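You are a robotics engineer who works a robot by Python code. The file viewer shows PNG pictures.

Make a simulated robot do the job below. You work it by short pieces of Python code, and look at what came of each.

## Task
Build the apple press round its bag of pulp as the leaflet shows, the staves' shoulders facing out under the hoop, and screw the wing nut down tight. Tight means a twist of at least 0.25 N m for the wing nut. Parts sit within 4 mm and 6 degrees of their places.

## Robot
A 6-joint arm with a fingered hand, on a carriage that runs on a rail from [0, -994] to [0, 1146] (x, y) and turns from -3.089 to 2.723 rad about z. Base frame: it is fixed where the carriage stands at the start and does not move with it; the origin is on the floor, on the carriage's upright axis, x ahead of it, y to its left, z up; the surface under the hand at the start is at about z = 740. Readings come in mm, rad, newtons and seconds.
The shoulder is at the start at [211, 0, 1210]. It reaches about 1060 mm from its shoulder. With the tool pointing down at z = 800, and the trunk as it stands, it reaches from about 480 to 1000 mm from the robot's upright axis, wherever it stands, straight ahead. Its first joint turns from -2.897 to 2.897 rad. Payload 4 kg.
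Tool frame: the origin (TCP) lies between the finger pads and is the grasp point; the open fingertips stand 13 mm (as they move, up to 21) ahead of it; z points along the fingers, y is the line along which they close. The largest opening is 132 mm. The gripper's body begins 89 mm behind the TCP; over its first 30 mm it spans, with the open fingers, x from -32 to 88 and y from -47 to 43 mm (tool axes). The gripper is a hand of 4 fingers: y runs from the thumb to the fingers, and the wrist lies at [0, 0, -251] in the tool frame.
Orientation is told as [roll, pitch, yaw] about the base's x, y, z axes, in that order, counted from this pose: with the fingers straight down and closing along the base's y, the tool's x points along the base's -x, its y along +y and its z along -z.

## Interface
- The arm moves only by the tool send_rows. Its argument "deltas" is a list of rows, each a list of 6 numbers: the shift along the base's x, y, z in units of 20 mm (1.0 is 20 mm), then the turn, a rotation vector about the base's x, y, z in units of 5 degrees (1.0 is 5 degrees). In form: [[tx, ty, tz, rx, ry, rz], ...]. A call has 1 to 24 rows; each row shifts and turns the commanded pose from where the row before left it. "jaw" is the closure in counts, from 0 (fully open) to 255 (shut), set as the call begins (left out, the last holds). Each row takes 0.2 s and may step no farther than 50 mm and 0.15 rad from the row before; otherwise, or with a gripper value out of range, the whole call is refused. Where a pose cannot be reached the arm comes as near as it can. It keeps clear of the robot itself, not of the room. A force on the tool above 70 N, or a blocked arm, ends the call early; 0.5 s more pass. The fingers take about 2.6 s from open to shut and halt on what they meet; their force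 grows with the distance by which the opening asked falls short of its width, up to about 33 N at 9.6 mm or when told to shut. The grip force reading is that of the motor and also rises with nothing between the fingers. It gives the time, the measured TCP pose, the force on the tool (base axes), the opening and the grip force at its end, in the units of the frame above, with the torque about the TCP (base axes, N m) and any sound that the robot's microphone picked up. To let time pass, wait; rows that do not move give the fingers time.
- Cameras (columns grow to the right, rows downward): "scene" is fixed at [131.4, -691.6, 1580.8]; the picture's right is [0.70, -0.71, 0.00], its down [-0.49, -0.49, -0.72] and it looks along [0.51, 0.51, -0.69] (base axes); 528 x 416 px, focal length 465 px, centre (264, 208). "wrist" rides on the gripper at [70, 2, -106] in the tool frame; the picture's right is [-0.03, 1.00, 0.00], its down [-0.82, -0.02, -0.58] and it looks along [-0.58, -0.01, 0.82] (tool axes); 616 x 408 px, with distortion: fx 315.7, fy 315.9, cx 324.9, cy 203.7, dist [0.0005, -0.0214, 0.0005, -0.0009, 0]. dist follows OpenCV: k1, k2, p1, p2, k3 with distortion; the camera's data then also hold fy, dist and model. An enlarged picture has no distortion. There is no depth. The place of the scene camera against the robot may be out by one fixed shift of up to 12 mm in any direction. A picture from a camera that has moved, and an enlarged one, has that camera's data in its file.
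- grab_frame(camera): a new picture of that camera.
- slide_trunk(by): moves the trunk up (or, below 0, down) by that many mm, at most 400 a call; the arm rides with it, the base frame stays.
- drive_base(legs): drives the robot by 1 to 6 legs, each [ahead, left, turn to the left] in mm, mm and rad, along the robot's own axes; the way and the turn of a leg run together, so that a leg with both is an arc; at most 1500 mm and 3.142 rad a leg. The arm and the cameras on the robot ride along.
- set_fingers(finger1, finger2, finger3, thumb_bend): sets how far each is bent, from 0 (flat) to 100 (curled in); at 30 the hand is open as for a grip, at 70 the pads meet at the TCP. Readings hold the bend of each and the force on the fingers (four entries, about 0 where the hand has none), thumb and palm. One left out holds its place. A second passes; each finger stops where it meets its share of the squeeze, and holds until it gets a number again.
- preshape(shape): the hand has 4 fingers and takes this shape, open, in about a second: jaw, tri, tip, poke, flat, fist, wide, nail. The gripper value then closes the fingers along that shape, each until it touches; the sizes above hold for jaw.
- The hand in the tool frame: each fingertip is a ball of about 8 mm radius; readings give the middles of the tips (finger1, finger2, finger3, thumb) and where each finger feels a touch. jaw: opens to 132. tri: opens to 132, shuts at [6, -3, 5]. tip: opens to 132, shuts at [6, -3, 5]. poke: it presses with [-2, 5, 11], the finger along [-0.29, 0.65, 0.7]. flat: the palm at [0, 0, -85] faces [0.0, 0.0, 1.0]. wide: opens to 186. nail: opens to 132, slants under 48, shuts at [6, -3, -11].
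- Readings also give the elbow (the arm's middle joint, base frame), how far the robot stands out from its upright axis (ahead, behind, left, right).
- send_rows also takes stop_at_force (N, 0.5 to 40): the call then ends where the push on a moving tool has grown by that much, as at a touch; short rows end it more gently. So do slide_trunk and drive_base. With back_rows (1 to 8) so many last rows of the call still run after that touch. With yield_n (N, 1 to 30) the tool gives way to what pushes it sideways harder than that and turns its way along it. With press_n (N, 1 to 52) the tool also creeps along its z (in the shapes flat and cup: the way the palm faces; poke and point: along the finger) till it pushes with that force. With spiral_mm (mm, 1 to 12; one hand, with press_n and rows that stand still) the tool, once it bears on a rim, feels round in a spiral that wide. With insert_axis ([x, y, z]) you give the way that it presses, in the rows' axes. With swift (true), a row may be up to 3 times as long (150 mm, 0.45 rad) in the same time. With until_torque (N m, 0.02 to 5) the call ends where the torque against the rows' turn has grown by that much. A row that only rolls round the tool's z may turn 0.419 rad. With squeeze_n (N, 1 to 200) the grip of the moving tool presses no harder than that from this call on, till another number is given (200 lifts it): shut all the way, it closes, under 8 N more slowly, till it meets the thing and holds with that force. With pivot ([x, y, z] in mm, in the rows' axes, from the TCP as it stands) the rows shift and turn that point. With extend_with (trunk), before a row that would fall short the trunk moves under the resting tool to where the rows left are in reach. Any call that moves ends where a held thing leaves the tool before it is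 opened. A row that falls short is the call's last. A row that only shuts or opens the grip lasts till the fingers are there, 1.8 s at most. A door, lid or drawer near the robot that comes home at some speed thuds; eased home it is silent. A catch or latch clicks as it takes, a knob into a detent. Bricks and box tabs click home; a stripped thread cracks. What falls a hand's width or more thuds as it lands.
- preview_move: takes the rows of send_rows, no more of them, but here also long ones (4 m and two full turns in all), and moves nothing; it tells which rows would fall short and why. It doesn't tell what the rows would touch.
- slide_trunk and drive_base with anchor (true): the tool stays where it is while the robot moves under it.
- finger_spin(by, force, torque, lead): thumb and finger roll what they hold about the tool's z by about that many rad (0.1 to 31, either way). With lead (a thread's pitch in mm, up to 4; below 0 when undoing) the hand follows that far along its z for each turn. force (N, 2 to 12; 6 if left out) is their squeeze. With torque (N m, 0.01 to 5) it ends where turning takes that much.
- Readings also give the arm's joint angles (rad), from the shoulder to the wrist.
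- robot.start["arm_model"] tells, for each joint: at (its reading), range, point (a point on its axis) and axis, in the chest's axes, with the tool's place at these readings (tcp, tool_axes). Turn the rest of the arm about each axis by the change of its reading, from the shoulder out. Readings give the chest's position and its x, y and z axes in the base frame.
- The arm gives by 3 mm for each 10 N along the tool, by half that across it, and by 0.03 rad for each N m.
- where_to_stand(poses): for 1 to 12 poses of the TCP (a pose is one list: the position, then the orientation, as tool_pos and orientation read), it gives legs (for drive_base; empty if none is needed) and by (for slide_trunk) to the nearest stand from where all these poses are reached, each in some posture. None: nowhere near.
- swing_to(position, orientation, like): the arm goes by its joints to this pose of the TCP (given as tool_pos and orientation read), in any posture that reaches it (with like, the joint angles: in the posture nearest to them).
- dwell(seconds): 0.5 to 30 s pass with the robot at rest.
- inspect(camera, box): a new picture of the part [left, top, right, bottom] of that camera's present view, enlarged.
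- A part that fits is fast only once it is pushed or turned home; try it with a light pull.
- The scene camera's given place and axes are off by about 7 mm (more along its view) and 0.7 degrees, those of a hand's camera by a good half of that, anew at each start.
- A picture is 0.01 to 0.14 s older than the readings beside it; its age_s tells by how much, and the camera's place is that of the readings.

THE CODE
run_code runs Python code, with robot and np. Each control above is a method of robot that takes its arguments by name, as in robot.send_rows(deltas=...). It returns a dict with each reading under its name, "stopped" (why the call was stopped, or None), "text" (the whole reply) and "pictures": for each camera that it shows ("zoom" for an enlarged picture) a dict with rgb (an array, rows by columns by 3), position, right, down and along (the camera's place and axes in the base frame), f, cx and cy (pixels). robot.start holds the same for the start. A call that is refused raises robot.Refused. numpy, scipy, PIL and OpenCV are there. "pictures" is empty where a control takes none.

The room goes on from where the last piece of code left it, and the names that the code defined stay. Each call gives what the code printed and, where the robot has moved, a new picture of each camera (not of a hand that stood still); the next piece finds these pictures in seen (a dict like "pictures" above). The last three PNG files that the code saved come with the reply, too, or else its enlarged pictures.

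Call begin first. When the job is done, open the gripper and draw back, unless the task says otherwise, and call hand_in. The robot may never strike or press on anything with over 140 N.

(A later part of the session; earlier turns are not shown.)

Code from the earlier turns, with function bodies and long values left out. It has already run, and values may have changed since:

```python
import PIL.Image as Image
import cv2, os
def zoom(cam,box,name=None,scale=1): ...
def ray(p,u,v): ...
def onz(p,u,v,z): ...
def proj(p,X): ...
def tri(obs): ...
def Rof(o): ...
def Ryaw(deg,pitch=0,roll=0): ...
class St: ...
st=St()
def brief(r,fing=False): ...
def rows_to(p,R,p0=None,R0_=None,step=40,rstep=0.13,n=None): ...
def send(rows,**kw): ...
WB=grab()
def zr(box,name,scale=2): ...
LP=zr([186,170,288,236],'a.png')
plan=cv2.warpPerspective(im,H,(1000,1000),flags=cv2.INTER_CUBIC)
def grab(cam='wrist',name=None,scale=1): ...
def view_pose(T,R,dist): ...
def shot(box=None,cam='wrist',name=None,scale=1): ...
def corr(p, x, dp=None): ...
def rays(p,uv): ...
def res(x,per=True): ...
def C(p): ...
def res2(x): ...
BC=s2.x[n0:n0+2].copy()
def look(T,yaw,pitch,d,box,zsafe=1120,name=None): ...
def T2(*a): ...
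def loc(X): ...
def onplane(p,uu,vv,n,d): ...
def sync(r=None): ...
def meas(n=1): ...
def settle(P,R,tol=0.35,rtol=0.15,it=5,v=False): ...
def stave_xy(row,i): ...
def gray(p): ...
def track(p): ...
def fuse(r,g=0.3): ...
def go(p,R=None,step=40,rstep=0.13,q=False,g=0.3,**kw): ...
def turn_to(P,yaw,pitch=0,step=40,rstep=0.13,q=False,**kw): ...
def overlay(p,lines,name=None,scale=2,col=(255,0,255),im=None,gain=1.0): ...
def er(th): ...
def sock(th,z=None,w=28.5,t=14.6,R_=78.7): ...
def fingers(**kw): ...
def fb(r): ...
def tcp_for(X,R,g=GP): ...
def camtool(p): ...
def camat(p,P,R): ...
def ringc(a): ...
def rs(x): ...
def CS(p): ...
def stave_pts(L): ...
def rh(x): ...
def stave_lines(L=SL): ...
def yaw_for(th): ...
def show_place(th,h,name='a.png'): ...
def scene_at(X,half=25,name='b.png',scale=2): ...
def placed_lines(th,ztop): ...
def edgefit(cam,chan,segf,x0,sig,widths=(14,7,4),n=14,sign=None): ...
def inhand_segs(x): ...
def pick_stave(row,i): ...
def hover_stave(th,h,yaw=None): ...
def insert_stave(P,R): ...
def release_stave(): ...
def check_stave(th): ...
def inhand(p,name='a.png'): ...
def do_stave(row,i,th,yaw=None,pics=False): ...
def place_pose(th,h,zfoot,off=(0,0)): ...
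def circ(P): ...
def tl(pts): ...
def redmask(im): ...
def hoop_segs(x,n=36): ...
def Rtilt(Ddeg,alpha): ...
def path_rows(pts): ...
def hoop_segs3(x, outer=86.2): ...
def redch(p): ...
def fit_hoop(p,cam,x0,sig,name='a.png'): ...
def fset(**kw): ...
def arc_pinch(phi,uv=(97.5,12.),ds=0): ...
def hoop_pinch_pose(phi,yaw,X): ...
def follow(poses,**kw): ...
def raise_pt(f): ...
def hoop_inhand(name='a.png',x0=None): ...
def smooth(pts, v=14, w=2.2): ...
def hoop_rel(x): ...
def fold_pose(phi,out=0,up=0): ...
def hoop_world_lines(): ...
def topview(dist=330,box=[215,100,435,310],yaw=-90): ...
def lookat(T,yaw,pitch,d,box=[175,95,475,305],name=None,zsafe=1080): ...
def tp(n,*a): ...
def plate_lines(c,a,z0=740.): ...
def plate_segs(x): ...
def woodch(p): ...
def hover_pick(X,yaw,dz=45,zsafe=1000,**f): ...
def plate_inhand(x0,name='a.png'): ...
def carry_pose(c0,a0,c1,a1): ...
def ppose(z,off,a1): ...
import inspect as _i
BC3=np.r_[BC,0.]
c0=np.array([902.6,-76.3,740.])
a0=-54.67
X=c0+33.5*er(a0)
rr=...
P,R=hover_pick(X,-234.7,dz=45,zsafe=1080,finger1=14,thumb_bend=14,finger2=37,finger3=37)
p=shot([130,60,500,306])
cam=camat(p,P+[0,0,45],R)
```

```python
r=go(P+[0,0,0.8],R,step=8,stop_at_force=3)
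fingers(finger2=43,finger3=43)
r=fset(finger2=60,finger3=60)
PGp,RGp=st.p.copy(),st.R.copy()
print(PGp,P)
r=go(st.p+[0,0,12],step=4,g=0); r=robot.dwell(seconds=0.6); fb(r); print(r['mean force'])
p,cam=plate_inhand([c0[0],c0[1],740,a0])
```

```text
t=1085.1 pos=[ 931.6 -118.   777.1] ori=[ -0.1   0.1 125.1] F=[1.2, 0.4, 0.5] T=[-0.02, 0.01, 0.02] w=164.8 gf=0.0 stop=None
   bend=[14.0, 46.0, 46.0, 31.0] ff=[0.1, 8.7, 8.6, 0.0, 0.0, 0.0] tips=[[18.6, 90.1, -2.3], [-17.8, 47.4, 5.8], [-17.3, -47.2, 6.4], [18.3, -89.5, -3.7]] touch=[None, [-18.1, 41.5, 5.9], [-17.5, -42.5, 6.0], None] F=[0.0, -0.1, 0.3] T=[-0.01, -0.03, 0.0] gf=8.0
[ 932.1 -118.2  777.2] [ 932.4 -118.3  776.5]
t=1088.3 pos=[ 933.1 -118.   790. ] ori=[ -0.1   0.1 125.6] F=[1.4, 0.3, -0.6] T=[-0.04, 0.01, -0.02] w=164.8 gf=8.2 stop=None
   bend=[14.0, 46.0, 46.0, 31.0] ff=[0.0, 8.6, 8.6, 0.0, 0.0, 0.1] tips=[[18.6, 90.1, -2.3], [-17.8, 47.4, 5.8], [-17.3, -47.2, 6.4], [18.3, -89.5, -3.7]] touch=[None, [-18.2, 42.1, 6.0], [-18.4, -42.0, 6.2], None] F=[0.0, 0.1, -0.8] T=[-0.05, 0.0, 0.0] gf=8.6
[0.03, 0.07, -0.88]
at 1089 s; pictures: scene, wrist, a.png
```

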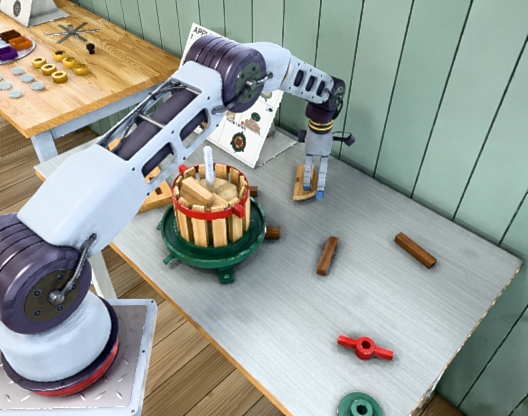

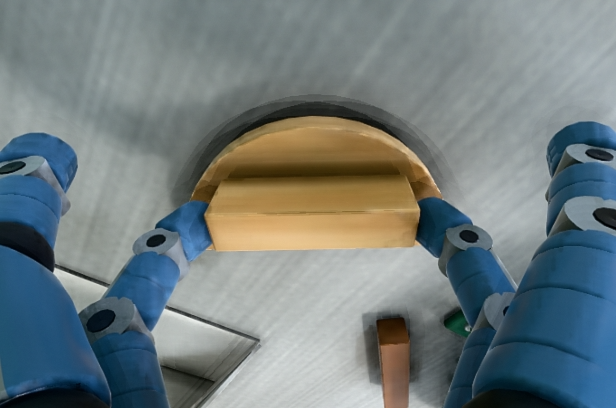

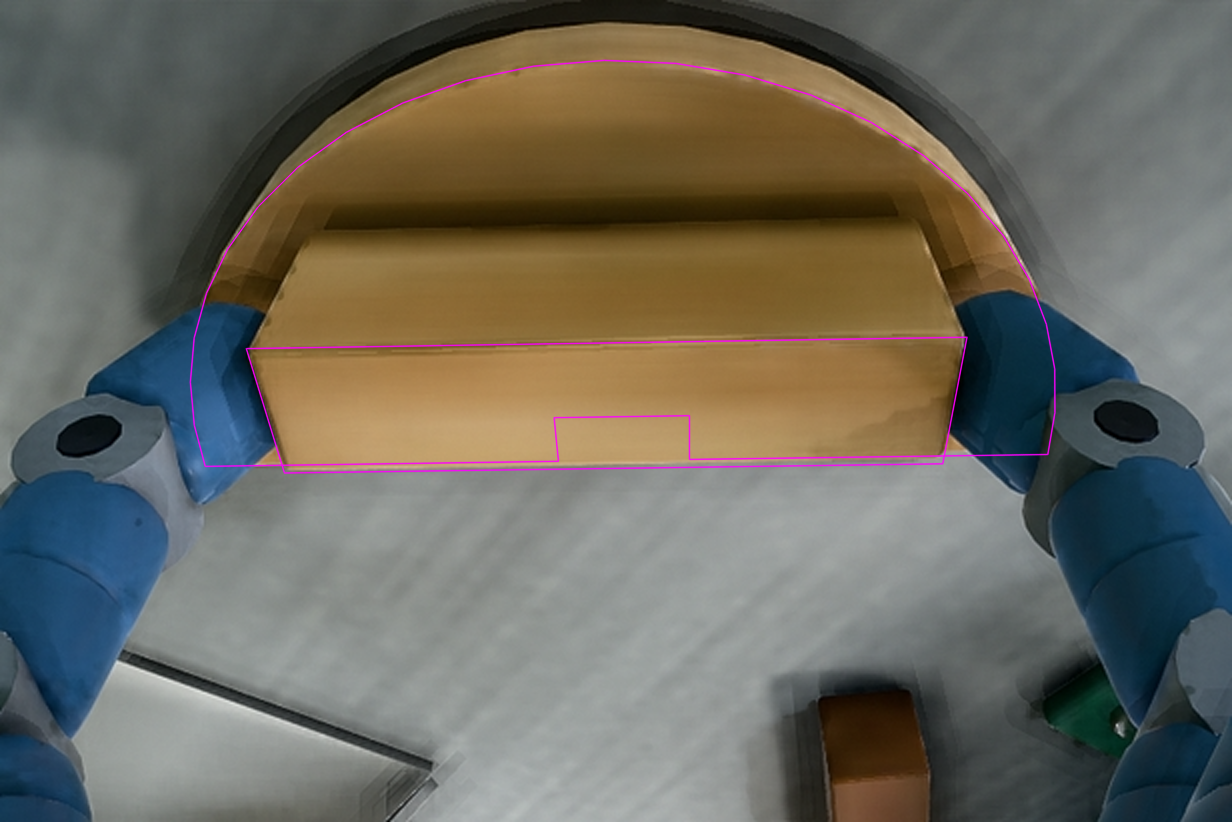

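```python
A1=0
go(st.p+[0,0,60],step=15,q=True)
P,R=ppose(960,70,A1)
go([st.p[0],st.p[1],P[2]],step=25,q=True)
r=turn_to(P,-180.03,0,step=20,rstep=0.08)
go(P,R)
for z,off in [(945,25),(930,6),(920,2.0)]:
    P,R=ppose(z,off,A1); r=go(P,R,step=8,stop_at_force=2.5)
    if r['stopped']: break
r=robot.dwell(seconds=0.5); fb(r)
p=shot([130,60,500,306]); cam=camat(p,P,R)
overlay(cam,plate_lines(BC3+2*er(0),0,920)+plate_lines(BC3+0.7*er(180),180,880),'a.png')
```

```text
t=1095.1 pos=[738.1 -64.9 996.7] ori=[ -0.1   0.2 179.9] F=[-0.1, 0.2, -1.4] T=[0.0, -0.04, 0.0] w=164.8 gf=8.1 stop=None
t=1095.5 pos=[737.2 -62.8 996.6] ori=[  0.1   0.3 179.7] F=[0.1, -0.7, -1.9] T=[0.01, 0.01, 0.04] w=164.8 gf=8.5 stop=None
t=1097.7 pos=[694.  -64.9 982.2] ori=[   0.3    0.1 -179.8] F=[0.2, 0.3, -0.6] T=[-0.04, 0.0, 0.01] w=164.8 gf=8.9 stop=None
t=1099.0 pos=[675.3 -63.8 968.9] ori=[   0.3   -0.1 -179.8] F=[-0.2, 0.0, -0.4] T=[0.0, -0.03, 0.02] w=164.8 gf=8.4 stop=None
t=1100.0 pos=[670.6 -63.7 959.4] ori=[ -0.1   0.  179.9] F=[0.0, 0.4, -1.5] T=[-0.03, -0.04, 0.03] w=164.8 gf=8.8 stop=None
   bend=[14.0, 46.0, 46.0, 31.0] ff=[0.1, 8.5, 8.6, 0.1, 0.0, 0.1] tips=[[18.6, 90.1, -2.3], [-17.8, 47.4, 5.8], [-17.3, -47.2, 6.4], [18.3, -89.5, -3.7]] touch=[None, [-17.8, 42.0, 5.5], [-17.9, -42.4, 5.6], None] F=[0.1, 0.5, -1.8] T=[0.01, 0.0, 0.01] gf=8.6
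at 1101 s; pictures: scene, wrist, a.png
```

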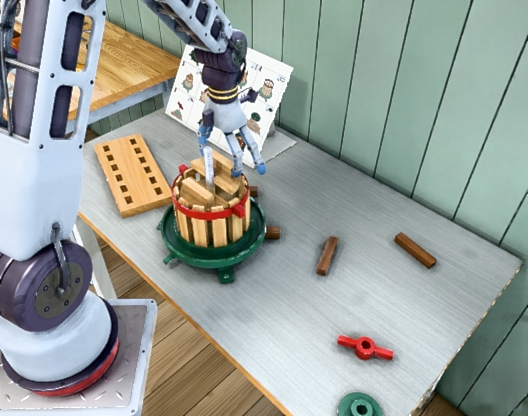

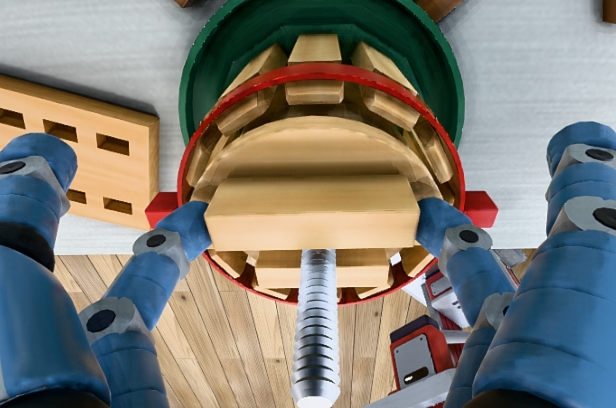

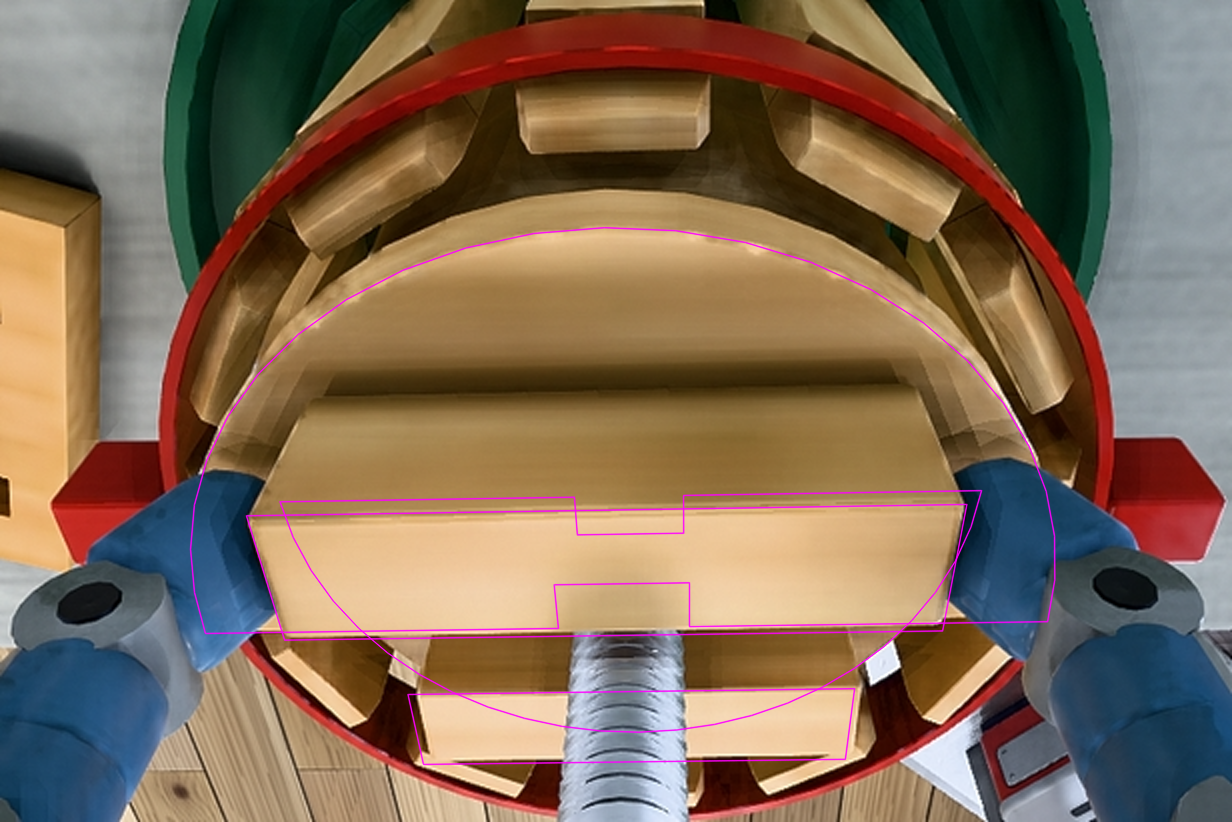

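```python
dy=np.array([0,-0.7,0])
for z,off in [(912,1.6),(905,1.6),(897,1.5),(890,1.3),(884,1.0)]:
    P,R=ppose(z,off,A1)
    r=go(P+dy,R,step=3,stop_at_force=2.5,g=0)
    if r['stopped']: break
if not r['stopped']:
  for z in [882,880.5,879,877.5,876]:
    P,R=ppose(z,0.8,A1)
    r=go(P+dy,R,step=1.5,stop_at_force=2.5,g=0,q=True)
    s=r['stopped']
    r=robot.dwell(seconds=0.7); print(z,r['tool_pos'],r['mean force'],r['wrist_torque'],s)
    if s or r['mean force'][2]>0.5: break
fb(r)
p=shot([130,60,500,306],name='a.png',scale=2)
```

```text
t=1102.1 pos=[669.9 -65.3 947.9] ori=[ -0.1   0.  179.9] F=[-0.3, -0.1, -1.4] T=[0.01, -0.02, 0.04] w=164.8 gf=8.2 stop=None
t=1103.0 pos=[670.2 -64.8 942. ] ori=[ -0.1  -0.1 179.9] F=[0.3, -0.2, -1.9] T=[-0.03, 0.0, 0.01] w=164.8 gf=8.5 stop=None
t=1103.9 pos=[670.7 -66.3 933.5] ori=[ -0.1  -0.1 179.9] F=[-0.3, -0.1, -1.1] T=[0.03, -0.04, 0.02] w=164.8 gf=8.3 stop=None
t=1104.9 pos=[671.  -64.9 926.9] ori=[ -0.1  -0.1 179.9] F=[0.1, -0.6, -0.8] T=[0.01, -0.02, 0.0] w=164.8 gf=9.1 stop=None
t=1105.8 pos=[669.3 -65.3 922. ] ori=[ -0.1   0.  179.9] F=[0.6, -0.4, -1.0] T=[0.02, -0.01, -0.02] w=164.8 gf=8.6 stop=None
882 [669.9, -63.2, 920.7] [-0.25, 0.0, -1.03] [0.0, -0.05, 0.02] None
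880.5 [668.1, -65.1, 917.9] [-0.19, -0.47, -0.11] [-0.02, 0.0, 0.02] None
t=1109.6 pos=[668.1 -65.1 917.7] ori=[  0.1  -0.1 179.9] F=[-0.4, 0.9, 1.1] T=[-0.06, 0.02, 0.0] w=164.8 gf=8.9 stop=stopped in row 1: the force on the tool changed by as much as was asked; the commanded pose now lies on the row's line, as far along as the tool got
879 [668.1, -65.1, 917.7] [0.08, -0.15, 0.19] [0.03, 0.01, 0.01] stopped in row 1: the force on the tool changed by as much as was asked; the commanded pose now lies on the row's line, as far along as the tool got
   bend=[14.0, 46.0, 46.0, 31.0] ff=[0.0, 8.6, 8.7, 0.0, 0.0, 0.0] tips=[[18.6, 90.1, -2.3], [-17.8, 47.4, 5.8], [-17.3, -47.2, 6.4], [18.3, -89.5, -3.7]] touch=[None, [-18.1, 42.5, 6.2], [-18.2, -42.0, 6.4], None] F=[-0.6, -0.1, 1.1] T=[0.03, 0.01, 0.01] gf=8.6
at 1111 s; pictures: scene, wrist, a.png
```

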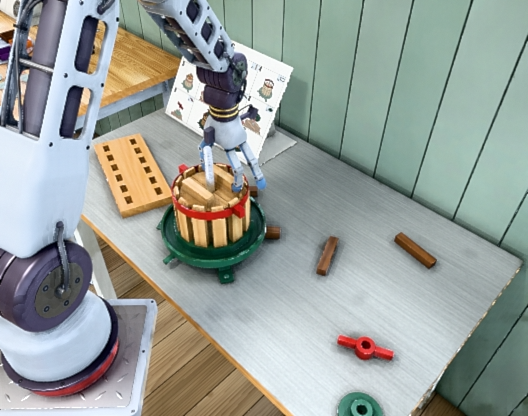

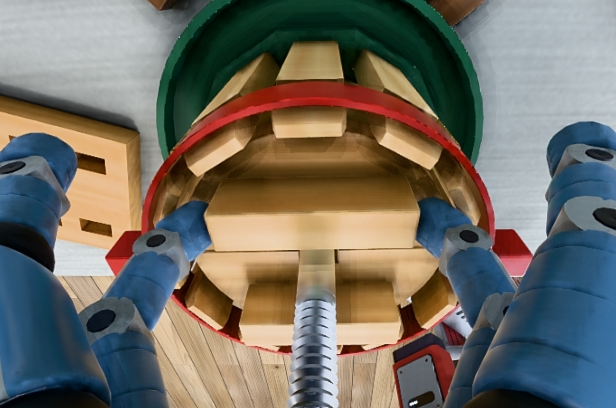

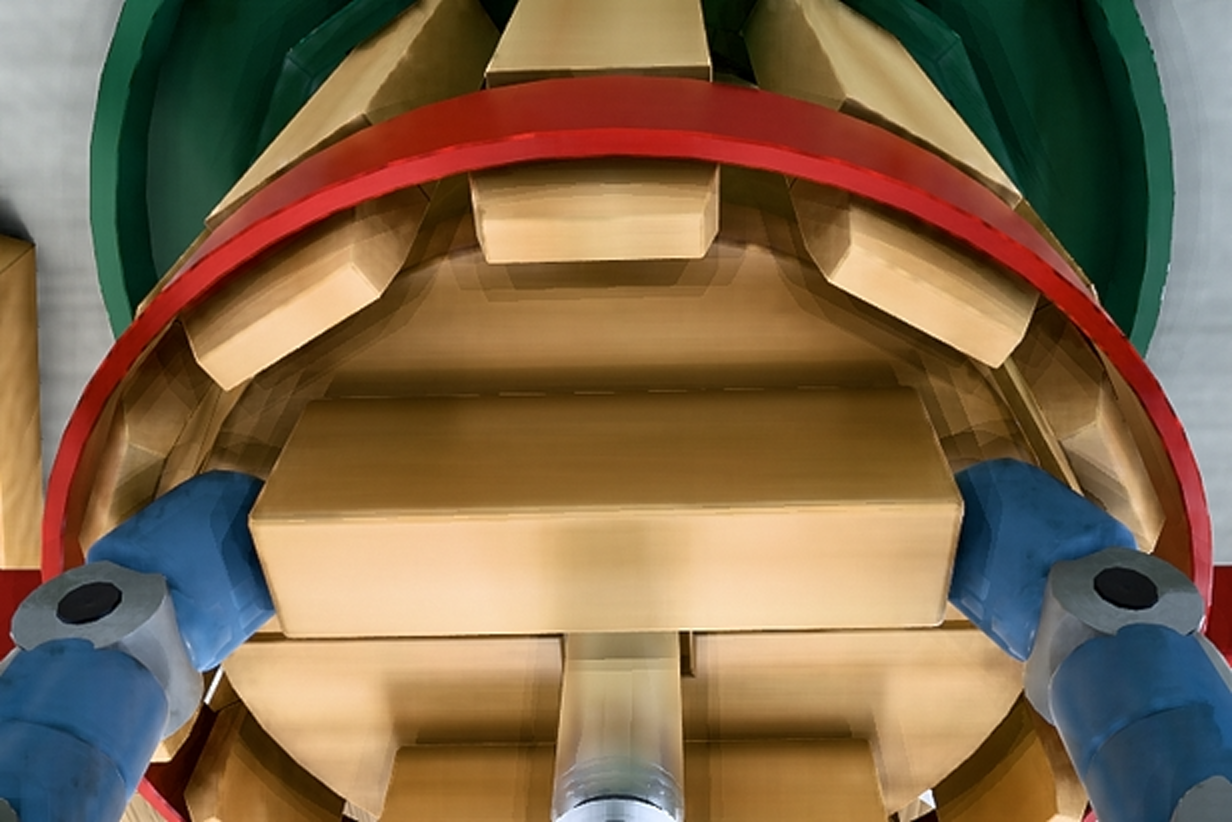

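```python
r=fset(finger2=42.5,finger3=42.5)
P=st.p.copy()
r=go(P+[0,0,25],step=5,stop_at_force=3,g=0)
r=go(P+[0,0,70],step=10,stop_at_force=3,g=0)
p=topview(dist=300,box=[200,90,450,320],yaw=-180)
overlay(C(p),plate_lines(BC3+0.7*er(0),0,880)+plate_lines(BC3+0.7*er(180),180,880),'a.png')
```

```text
bend=[14.0, 42.0, 42.0, 30.0] ff=[0.0, 0.0, 0.0, 0.1, 0.0, 0.1] tips=[[18.6, 90.1, -2.3], [-17.6, 54.2, 6.2], [-18.4, -54.4, 5.1], [18.3, -89.5, -3.7]] touch=None F=[-0.8, 0.1, 0.3] T=[0.0, 0.0, 0.0] gf=0.0
t=1114.1 pos=[669.7 -63.3 943. ] ori=[ -0.1  -0.1 179.9] F=[0.3, 0.8, 0.0] T=[0.03, 0.0, -0.01] w=164.9 gf=0.0 stop=None
t=1116.3 pos=[668.9 -64.1 986.1] ori=[ -0.1   0.  179.9] F=[0.0, -0.1, 0.5] T=[0.01, 0.02, 0.0] w=164.9 gf=0.1 stop=None
at 1120 s; pictures: scene, wrist, a.png
```

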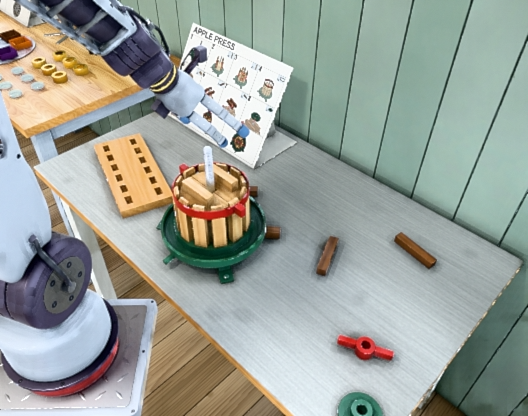

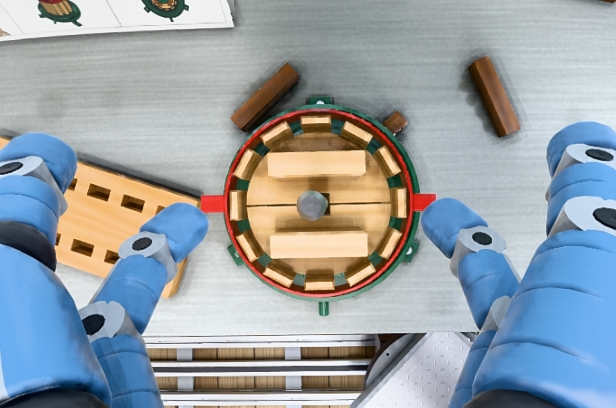

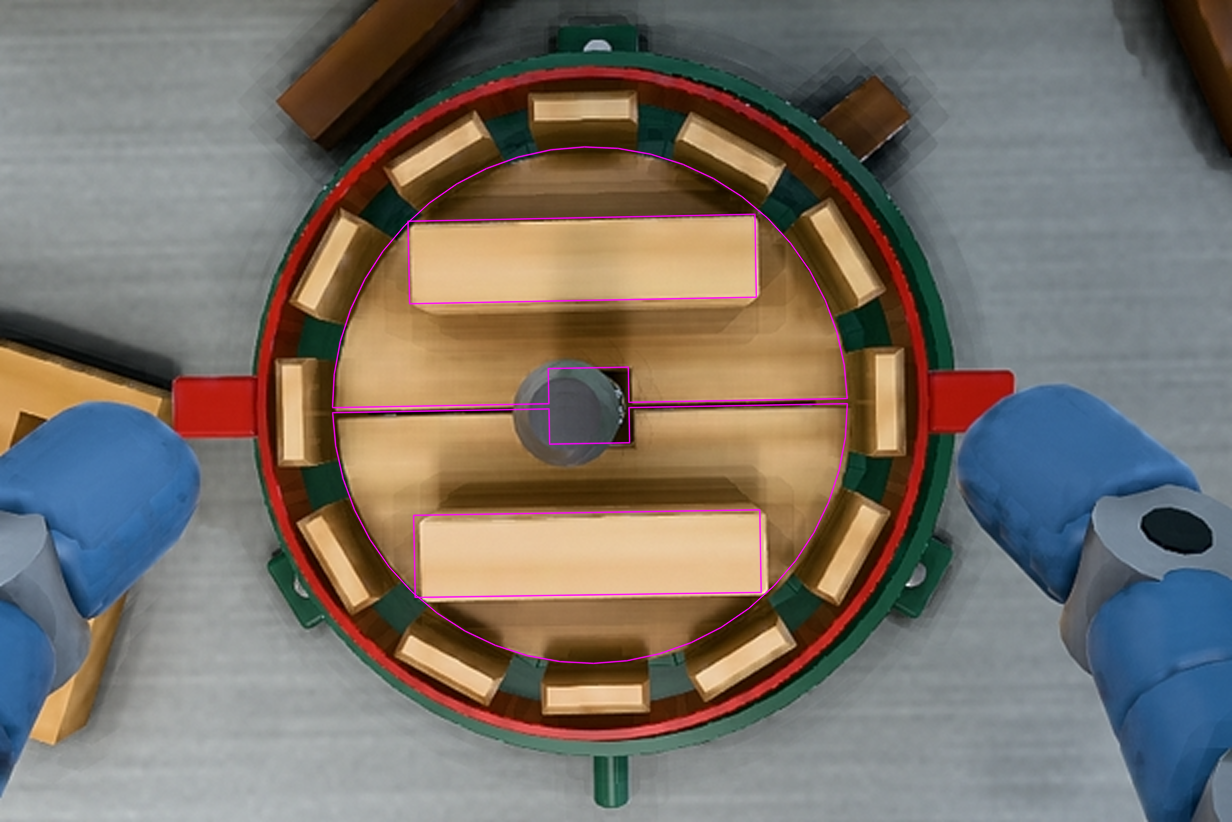

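```python
def block_lines(x,z0=740.):
    cx,cy,a,L,W,H=x; e,t=er(a),er(a+90); o=np.array([cx,cy,z0])
    q=[o+sx*L/2*e+sy*W/2*t for sx,sy in [(1,1),(1,-1),(-1,-1),(-1,1),(1,1)]]
    q=np.array(q); top=q+[0,0,H]
    return [top,q]+[np.array([q[i],top[i]]) for i in range(4)]
B={'b1':[759.3,-307.2,23.2,110,21,20],'b2':[921.3,-444.8,80.8,110,21,20],'b4':[765.0,12.1,132.5,110,21,20]}
go([st.p[0],st.p[1],1130],q=True)
turn_to([720,-200,1120],-120,0,q=True,rstep=0.11)
x=B['b1']; X=np.array([x[0],x[1],752.])
P,R=hover_pick(X,x[2]-90,dz=45,zsafe=1000,finger1=14,thumb_bend=14,finger2=30,finger3=30)
p=shot([130,60,500,306]); cam=camat(p,P+[0,0,45],R)
overlay(cam,block_lines(x),'a.png',gain=1.3)
print(p['tp'],P+[0,0,45])
```

```text
t=1131.4 pos=[ 752.  -290.   802.3] ori=[  0.   0. -67.] F=[-0.9, -0.2, -0.8] T=[-0.01, 0.01, 0.01] w=165.7 gf=0.0 stop=None
[ 752.1 -290.1  802.8] [ 752.2 -290.7  801.5]
at 1132 s; pictures: scene, wrist, a.png
```

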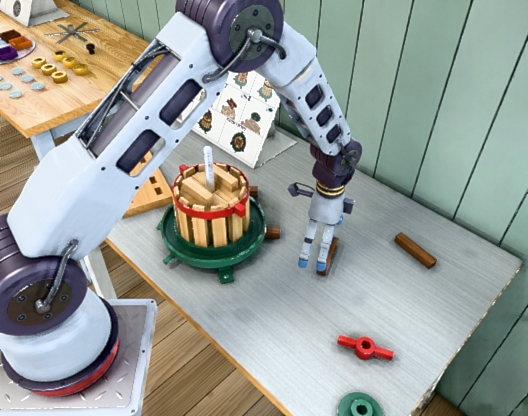

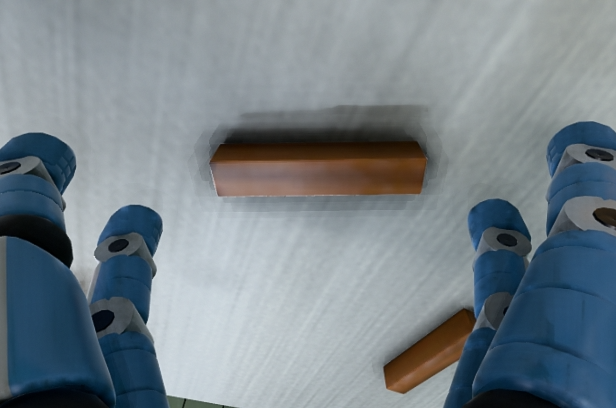

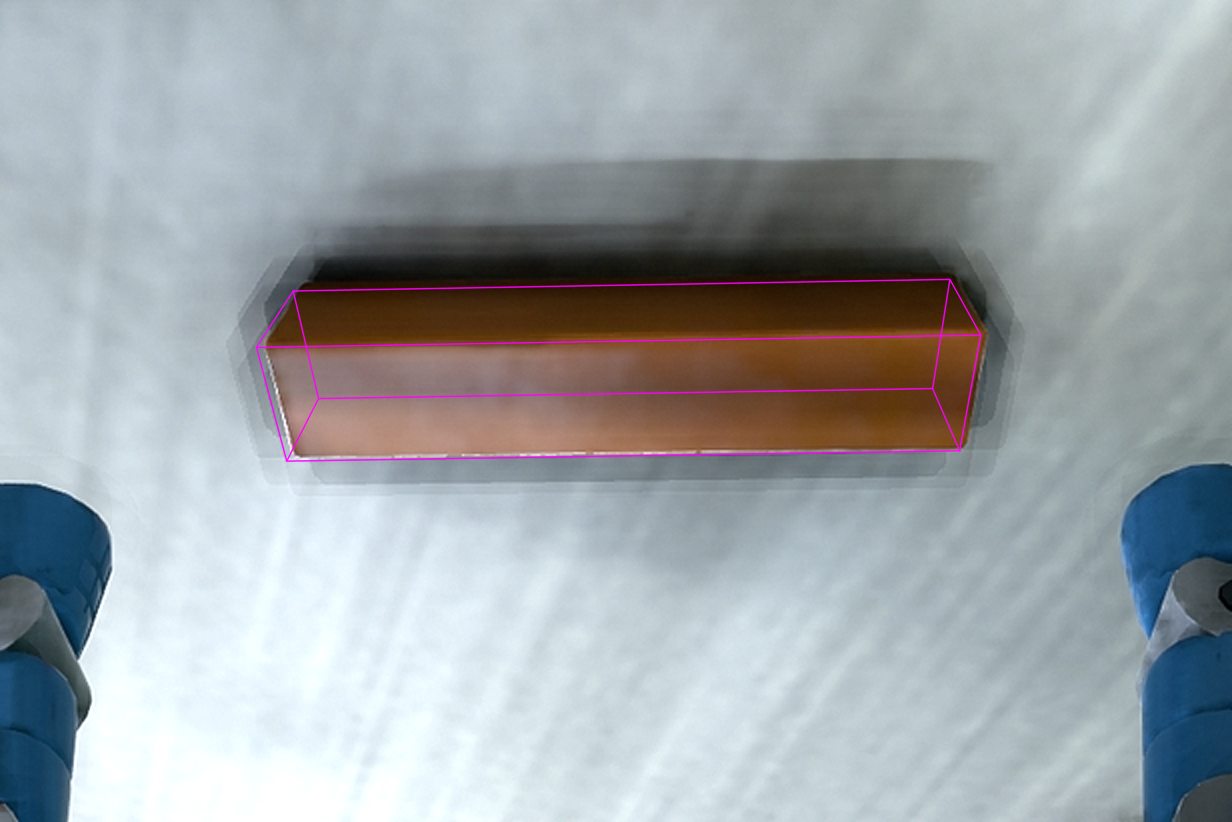

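```python
def brownch(p):
    a=p['rgb'].astype(float); return a[...,2]   # blue: low on the block, high on the table
def block_segs(x,z0=740.):
    top,q=block_lines(x,z0)[:2]
    return [top[[0,1]],top[[2,3]],top[[1,2]],top[[3,0]]]
def fit_block(cam,x0,z0=740.,far=None):
    # ends and the far long top edge (silhouette), near top edge by red channel
    x0=np.array(x0,float)
    def segs(x):
        top,q=block_lines(x,z0)[:2]
        d=[np.linalg.norm(top[[1,2]].mean(0)-cam['position']),np.linalg.norm(top[[3,0]].mean(0)-cam['position'])]
        return [top[[0,1]],top[[2,3]],top[[1,2]] if d[0]>d[1] else top[[3,0]]]
    return edgefit(cam,brownch(cam),segs,x0,np.array([5,5,5,3,.001,.001]),widths=(14,8,5))
x,inf=fit_block(cam,B['b1']); print(np.round(x,2),inf)
overlay(cam,block_lines(x),'a.png',gain=1.3)
X=np.array([x[0],x[1],753.5]); R=Ryaw(x[2]-90); P=tcp_for(X,R); st.yaw=x[2]-90
r=go(P,R,step=8,stop_at_force=3)
fingers(finger2=34,finger3=34)
r=fset(finger2=52,finger3=52)
PGp,RGp=st.p.copy(),st.R.copy(); c0=np.array([x[0],x[1],740.]); a0=x[2]; xb=x.copy()
r=go(st.p+[0,0,12],step=4,g=0); r=robot.dwell(seconds=0.6); fb(r); print(r['mean force'])
p=shot([130,110,500,356]); cam=camat(p,PGp,RGp); overlay(cam,block_lines(x),'b.png',gain=1.3)
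```

```text
[ 760.1 -306.    23.   109.2   21.    20. ] (42, 0.23, 1.0)
t=1134.1 pos=[ 754.3 -290.5  759. ] ori=[  0.1   0.  -67. ] F=[0.1, 0.2, 0.5] T=[-0.04, 0.0, -0.02] w=165.7 gf=0.1 stop=None
   bend=[14.0, 38.0, 38.0, 23.0] ff=[0.0, 8.3, 8.5, 0.0, 0.1, 0.0] tips=[[18.6, 90.1, -2.3], [-17.9, 59.9, 6.1], [-17.6, -60.9, 6.8], [17.9, -89.9, -3.6]] touch=[None, [-17.8, 55.1, 5.7], [-18.2, -55.6, 7.6], None] F=[-0.2, 0.0, 0.6] T=[-0.03, -0.02, -0.02] gf=8.4
t=1137.5 pos=[ 754.1 -289.9  770. ] ori=[  0.1   0.  -67. ] F=[-0.3, -0.5, -1.8] T=[0.01, -0.02, 0.02] w=165.5 gf=8.4 stop=None
   bend=[14.0, 38.0, 38.0, 23.0] ff=[0.1, 8.6, 8.6, 0.0, 0.0, 0.0] tips=[[18.6, 90.1, -2.3], [-17.9, 59.9, 6.1], [-17.6, -60.9, 6.8], [17.9, -89.9, -3.6]] touch=[None, [-18.6, 54.5, 6.5], [-17.3, -54.3, 7.0], None] F=[0.5, 0.1, -1.1] T=[0.0, -0.01, -0.02] gf=8.3
[-0.46, -0.18, -0.69]
at 1139 s; pictures: scene, wrist, a.png, b.png
```

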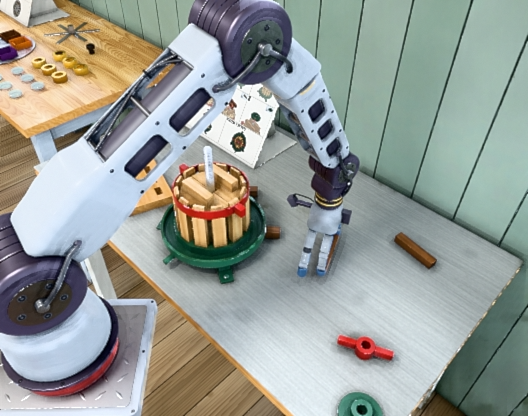

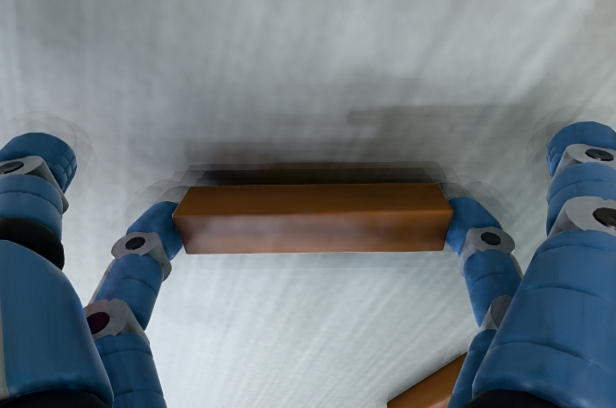

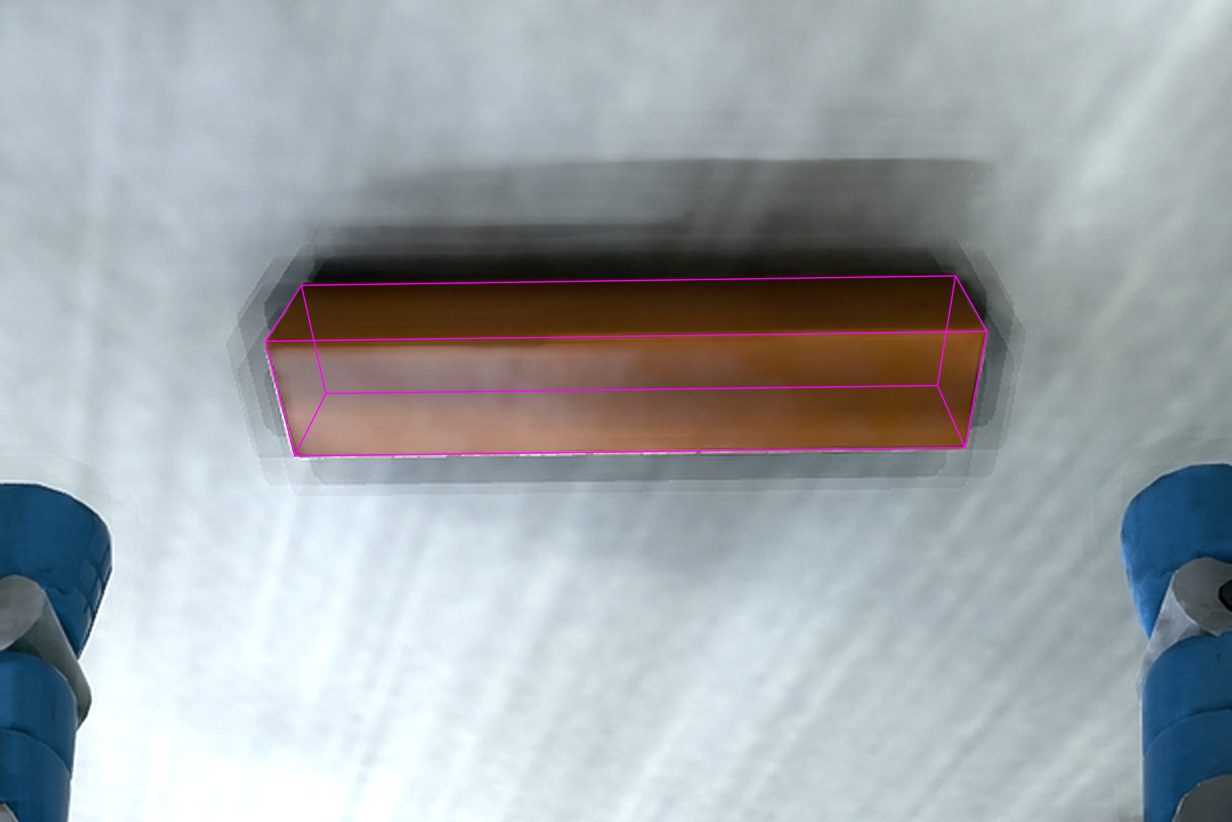

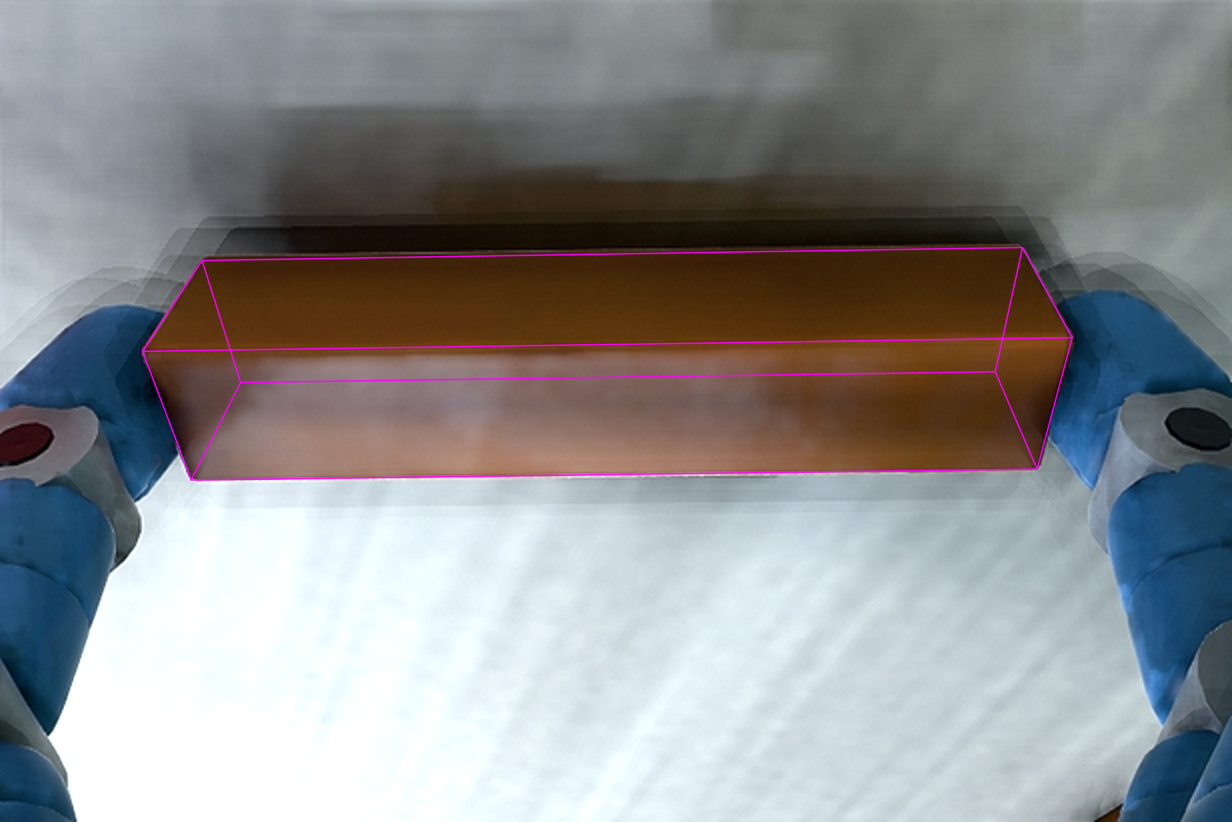

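```python
import os
print(os.getcwd(), [f for f in os.listdir('.') if f.endswith('.png')])
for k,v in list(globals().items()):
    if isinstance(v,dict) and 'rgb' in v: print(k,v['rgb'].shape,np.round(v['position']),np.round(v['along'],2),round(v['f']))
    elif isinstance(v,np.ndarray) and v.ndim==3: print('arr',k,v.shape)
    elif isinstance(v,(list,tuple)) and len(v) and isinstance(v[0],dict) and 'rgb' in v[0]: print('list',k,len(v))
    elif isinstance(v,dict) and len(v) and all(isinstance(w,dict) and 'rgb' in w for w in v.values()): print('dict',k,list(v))
```

```text
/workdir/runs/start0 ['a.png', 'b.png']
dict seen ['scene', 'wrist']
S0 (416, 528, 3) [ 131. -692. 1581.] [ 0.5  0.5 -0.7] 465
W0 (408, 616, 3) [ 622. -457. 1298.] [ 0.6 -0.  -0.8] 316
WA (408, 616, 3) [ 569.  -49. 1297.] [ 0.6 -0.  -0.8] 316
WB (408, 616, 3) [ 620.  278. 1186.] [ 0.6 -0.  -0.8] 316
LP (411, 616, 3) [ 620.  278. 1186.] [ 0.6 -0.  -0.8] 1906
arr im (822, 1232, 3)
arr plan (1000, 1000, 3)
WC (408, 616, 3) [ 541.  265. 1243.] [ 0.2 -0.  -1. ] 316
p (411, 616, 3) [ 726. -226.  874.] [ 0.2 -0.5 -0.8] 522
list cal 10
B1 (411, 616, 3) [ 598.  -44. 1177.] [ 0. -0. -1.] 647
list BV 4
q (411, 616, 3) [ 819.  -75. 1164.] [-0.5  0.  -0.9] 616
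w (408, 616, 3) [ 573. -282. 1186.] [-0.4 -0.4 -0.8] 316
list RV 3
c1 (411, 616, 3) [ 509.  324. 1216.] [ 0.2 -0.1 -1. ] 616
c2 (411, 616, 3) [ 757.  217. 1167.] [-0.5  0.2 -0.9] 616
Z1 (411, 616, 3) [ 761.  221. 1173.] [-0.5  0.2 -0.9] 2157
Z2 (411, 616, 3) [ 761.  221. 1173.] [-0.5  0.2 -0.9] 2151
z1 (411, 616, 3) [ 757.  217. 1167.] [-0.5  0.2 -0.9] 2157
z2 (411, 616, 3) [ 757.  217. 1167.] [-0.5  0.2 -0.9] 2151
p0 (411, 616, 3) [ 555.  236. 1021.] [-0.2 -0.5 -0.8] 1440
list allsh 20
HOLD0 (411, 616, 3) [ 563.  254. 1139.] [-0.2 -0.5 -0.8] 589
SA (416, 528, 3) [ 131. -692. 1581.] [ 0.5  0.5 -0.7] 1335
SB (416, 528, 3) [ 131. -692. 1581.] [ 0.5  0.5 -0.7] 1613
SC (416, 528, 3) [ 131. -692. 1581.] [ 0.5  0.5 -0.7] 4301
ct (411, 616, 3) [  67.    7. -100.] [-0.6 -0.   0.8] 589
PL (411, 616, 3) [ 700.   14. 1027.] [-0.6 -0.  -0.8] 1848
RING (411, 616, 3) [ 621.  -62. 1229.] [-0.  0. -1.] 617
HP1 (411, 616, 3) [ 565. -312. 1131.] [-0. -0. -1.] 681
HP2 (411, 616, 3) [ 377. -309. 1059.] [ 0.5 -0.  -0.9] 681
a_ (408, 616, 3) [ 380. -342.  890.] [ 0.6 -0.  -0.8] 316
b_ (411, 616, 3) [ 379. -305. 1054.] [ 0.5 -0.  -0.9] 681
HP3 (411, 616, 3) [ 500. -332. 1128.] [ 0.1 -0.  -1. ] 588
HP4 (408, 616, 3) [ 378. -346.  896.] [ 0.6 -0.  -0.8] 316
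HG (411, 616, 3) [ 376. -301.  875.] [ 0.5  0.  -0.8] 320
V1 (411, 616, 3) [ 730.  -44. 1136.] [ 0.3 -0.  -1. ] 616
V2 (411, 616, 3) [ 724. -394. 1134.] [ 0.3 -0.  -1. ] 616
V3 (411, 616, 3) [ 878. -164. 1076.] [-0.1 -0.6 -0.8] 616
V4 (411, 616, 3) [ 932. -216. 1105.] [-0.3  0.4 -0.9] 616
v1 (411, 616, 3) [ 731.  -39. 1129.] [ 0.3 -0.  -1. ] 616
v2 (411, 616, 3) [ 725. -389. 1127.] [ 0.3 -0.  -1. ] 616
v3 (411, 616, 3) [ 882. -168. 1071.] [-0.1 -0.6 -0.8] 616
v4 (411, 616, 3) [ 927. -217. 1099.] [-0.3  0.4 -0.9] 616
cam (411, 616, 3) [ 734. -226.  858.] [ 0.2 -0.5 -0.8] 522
at 1139 s; pictures: none, as the robot has not moved
```

```python
Image.fromarray(plan).save('a.png')
Image.fromarray(cv2.resize(LP['rgb'],None,fx=2,fy=2,interpolation=cv2.INTER_CUBIC)).save('b.png')
Image.fromarray(cv2.resize(WB['rgb'],None,fx=2,fy=2,interpolation=cv2.INTER_CUBIC)).save('c.png')
```

```text
at 1139 s; pictures: a.png, b.png, c.png
```

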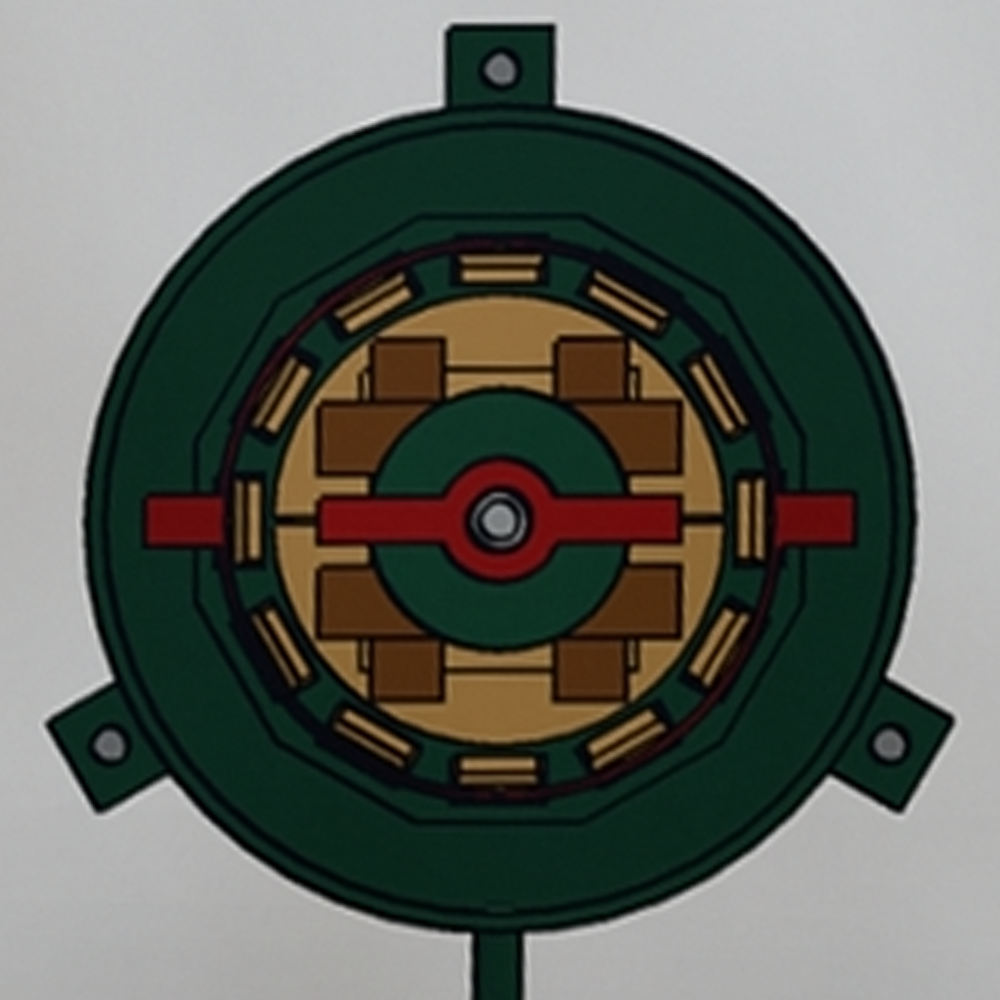

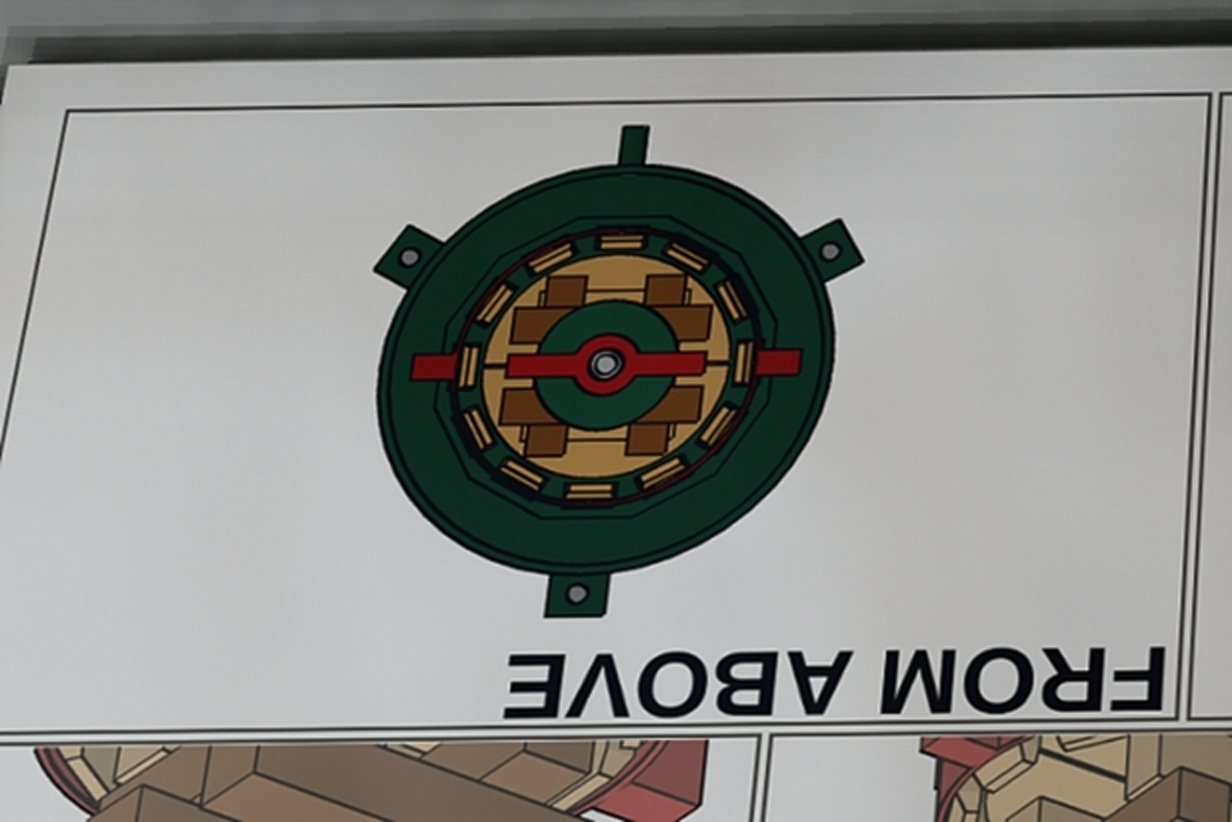

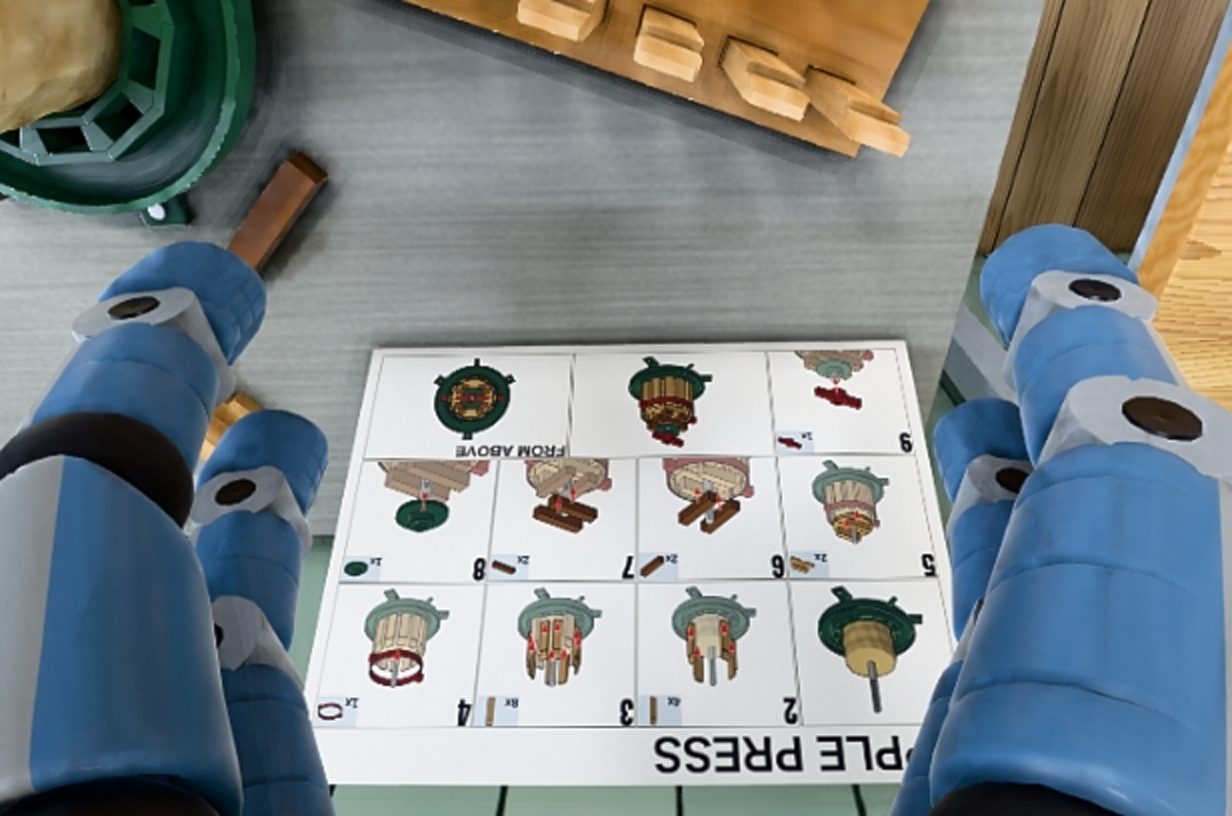

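```python
def bpose(c,z,a1): return carry_pose(c0,a0,np.r_[c[0],c[1],z],a1)
def carry_block(c,a1,zb):
    go(st.p+[0,0,60],step=15,q=True)
    P,R=bpose(c,1035,a1)
    go([st.p[0],st.p[1],P[2]],step=30,q=True)
    yaw=st.yaw+(a1-a0)
    r=turn_to(P,yaw,0,step=25,rstep=0.09,q=True); assert not r['stopped']
    go(P,R,q=True)
    for z,s_ in [(zb+50,15),(zb+8,7)]:
        P,R=bpose(c,z,a1); r=go(P,R,step=s_,stop_at_force=2.5)
        if r['stopped']: break
    r=robot.dwell(seconds=0.5); fb(r)
    return P,R
def spindle_lines(c=BC):
    return [circ(np.r_[c,1007.3],6.5),circ(np.r_[c,1004.5],8.8)]
cL1=np.array(BC)+[0,28-0.3]
P,R=carry_block(cL1,0,920)
p=shot([110,60,520,333]); cam=camat(p,P,R)
PLATES=plate_lines(BC3+0.7*er(0),0,880)+plate_lines(BC3+0.7*er(180),180,880)
overlay(cam,block_lines([*cL1,0,110,21,20],928)[:1]+PLATES,'a.png')
```

```text
t=1148.2 pos=[617.9 -19.6 988. ] ori=[ -0.1   0.  -90. ] F=[-0.4, -0.4, 0.2] T=[0.02, -0.01, -0.01] w=165.5 gf=8.5 stop=None
t=1150.3 pos=[618.6 -18.5 944.6] ori=[ -0.1   0.  -90. ] F=[-0.1, 0.0, -1.0] T=[0.01, 0.0, 0.0] w=165.5 gf=8.6 stop=None
   bend=[14.0, 38.0, 38.0, 23.0] ff=[0.1, 8.4, 8.3, 0.0, 0.0, 0.0] tips=[[18.6, 90.1, -2.3], [-17.9, 59.9, 6.1], [-17.2, -60.3, 6.8], [17.9, -89.9, -3.6]] touch=[None, [-17.9, 55.6, 6.3], [-17.5, -55.1, 6.8], None] F=[-0.2, -0.1, -0.3] T=[-0.01, -0.03, 0.0] gf=7.8
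at 1151 s; pictures: scene, wrist, a.png
```

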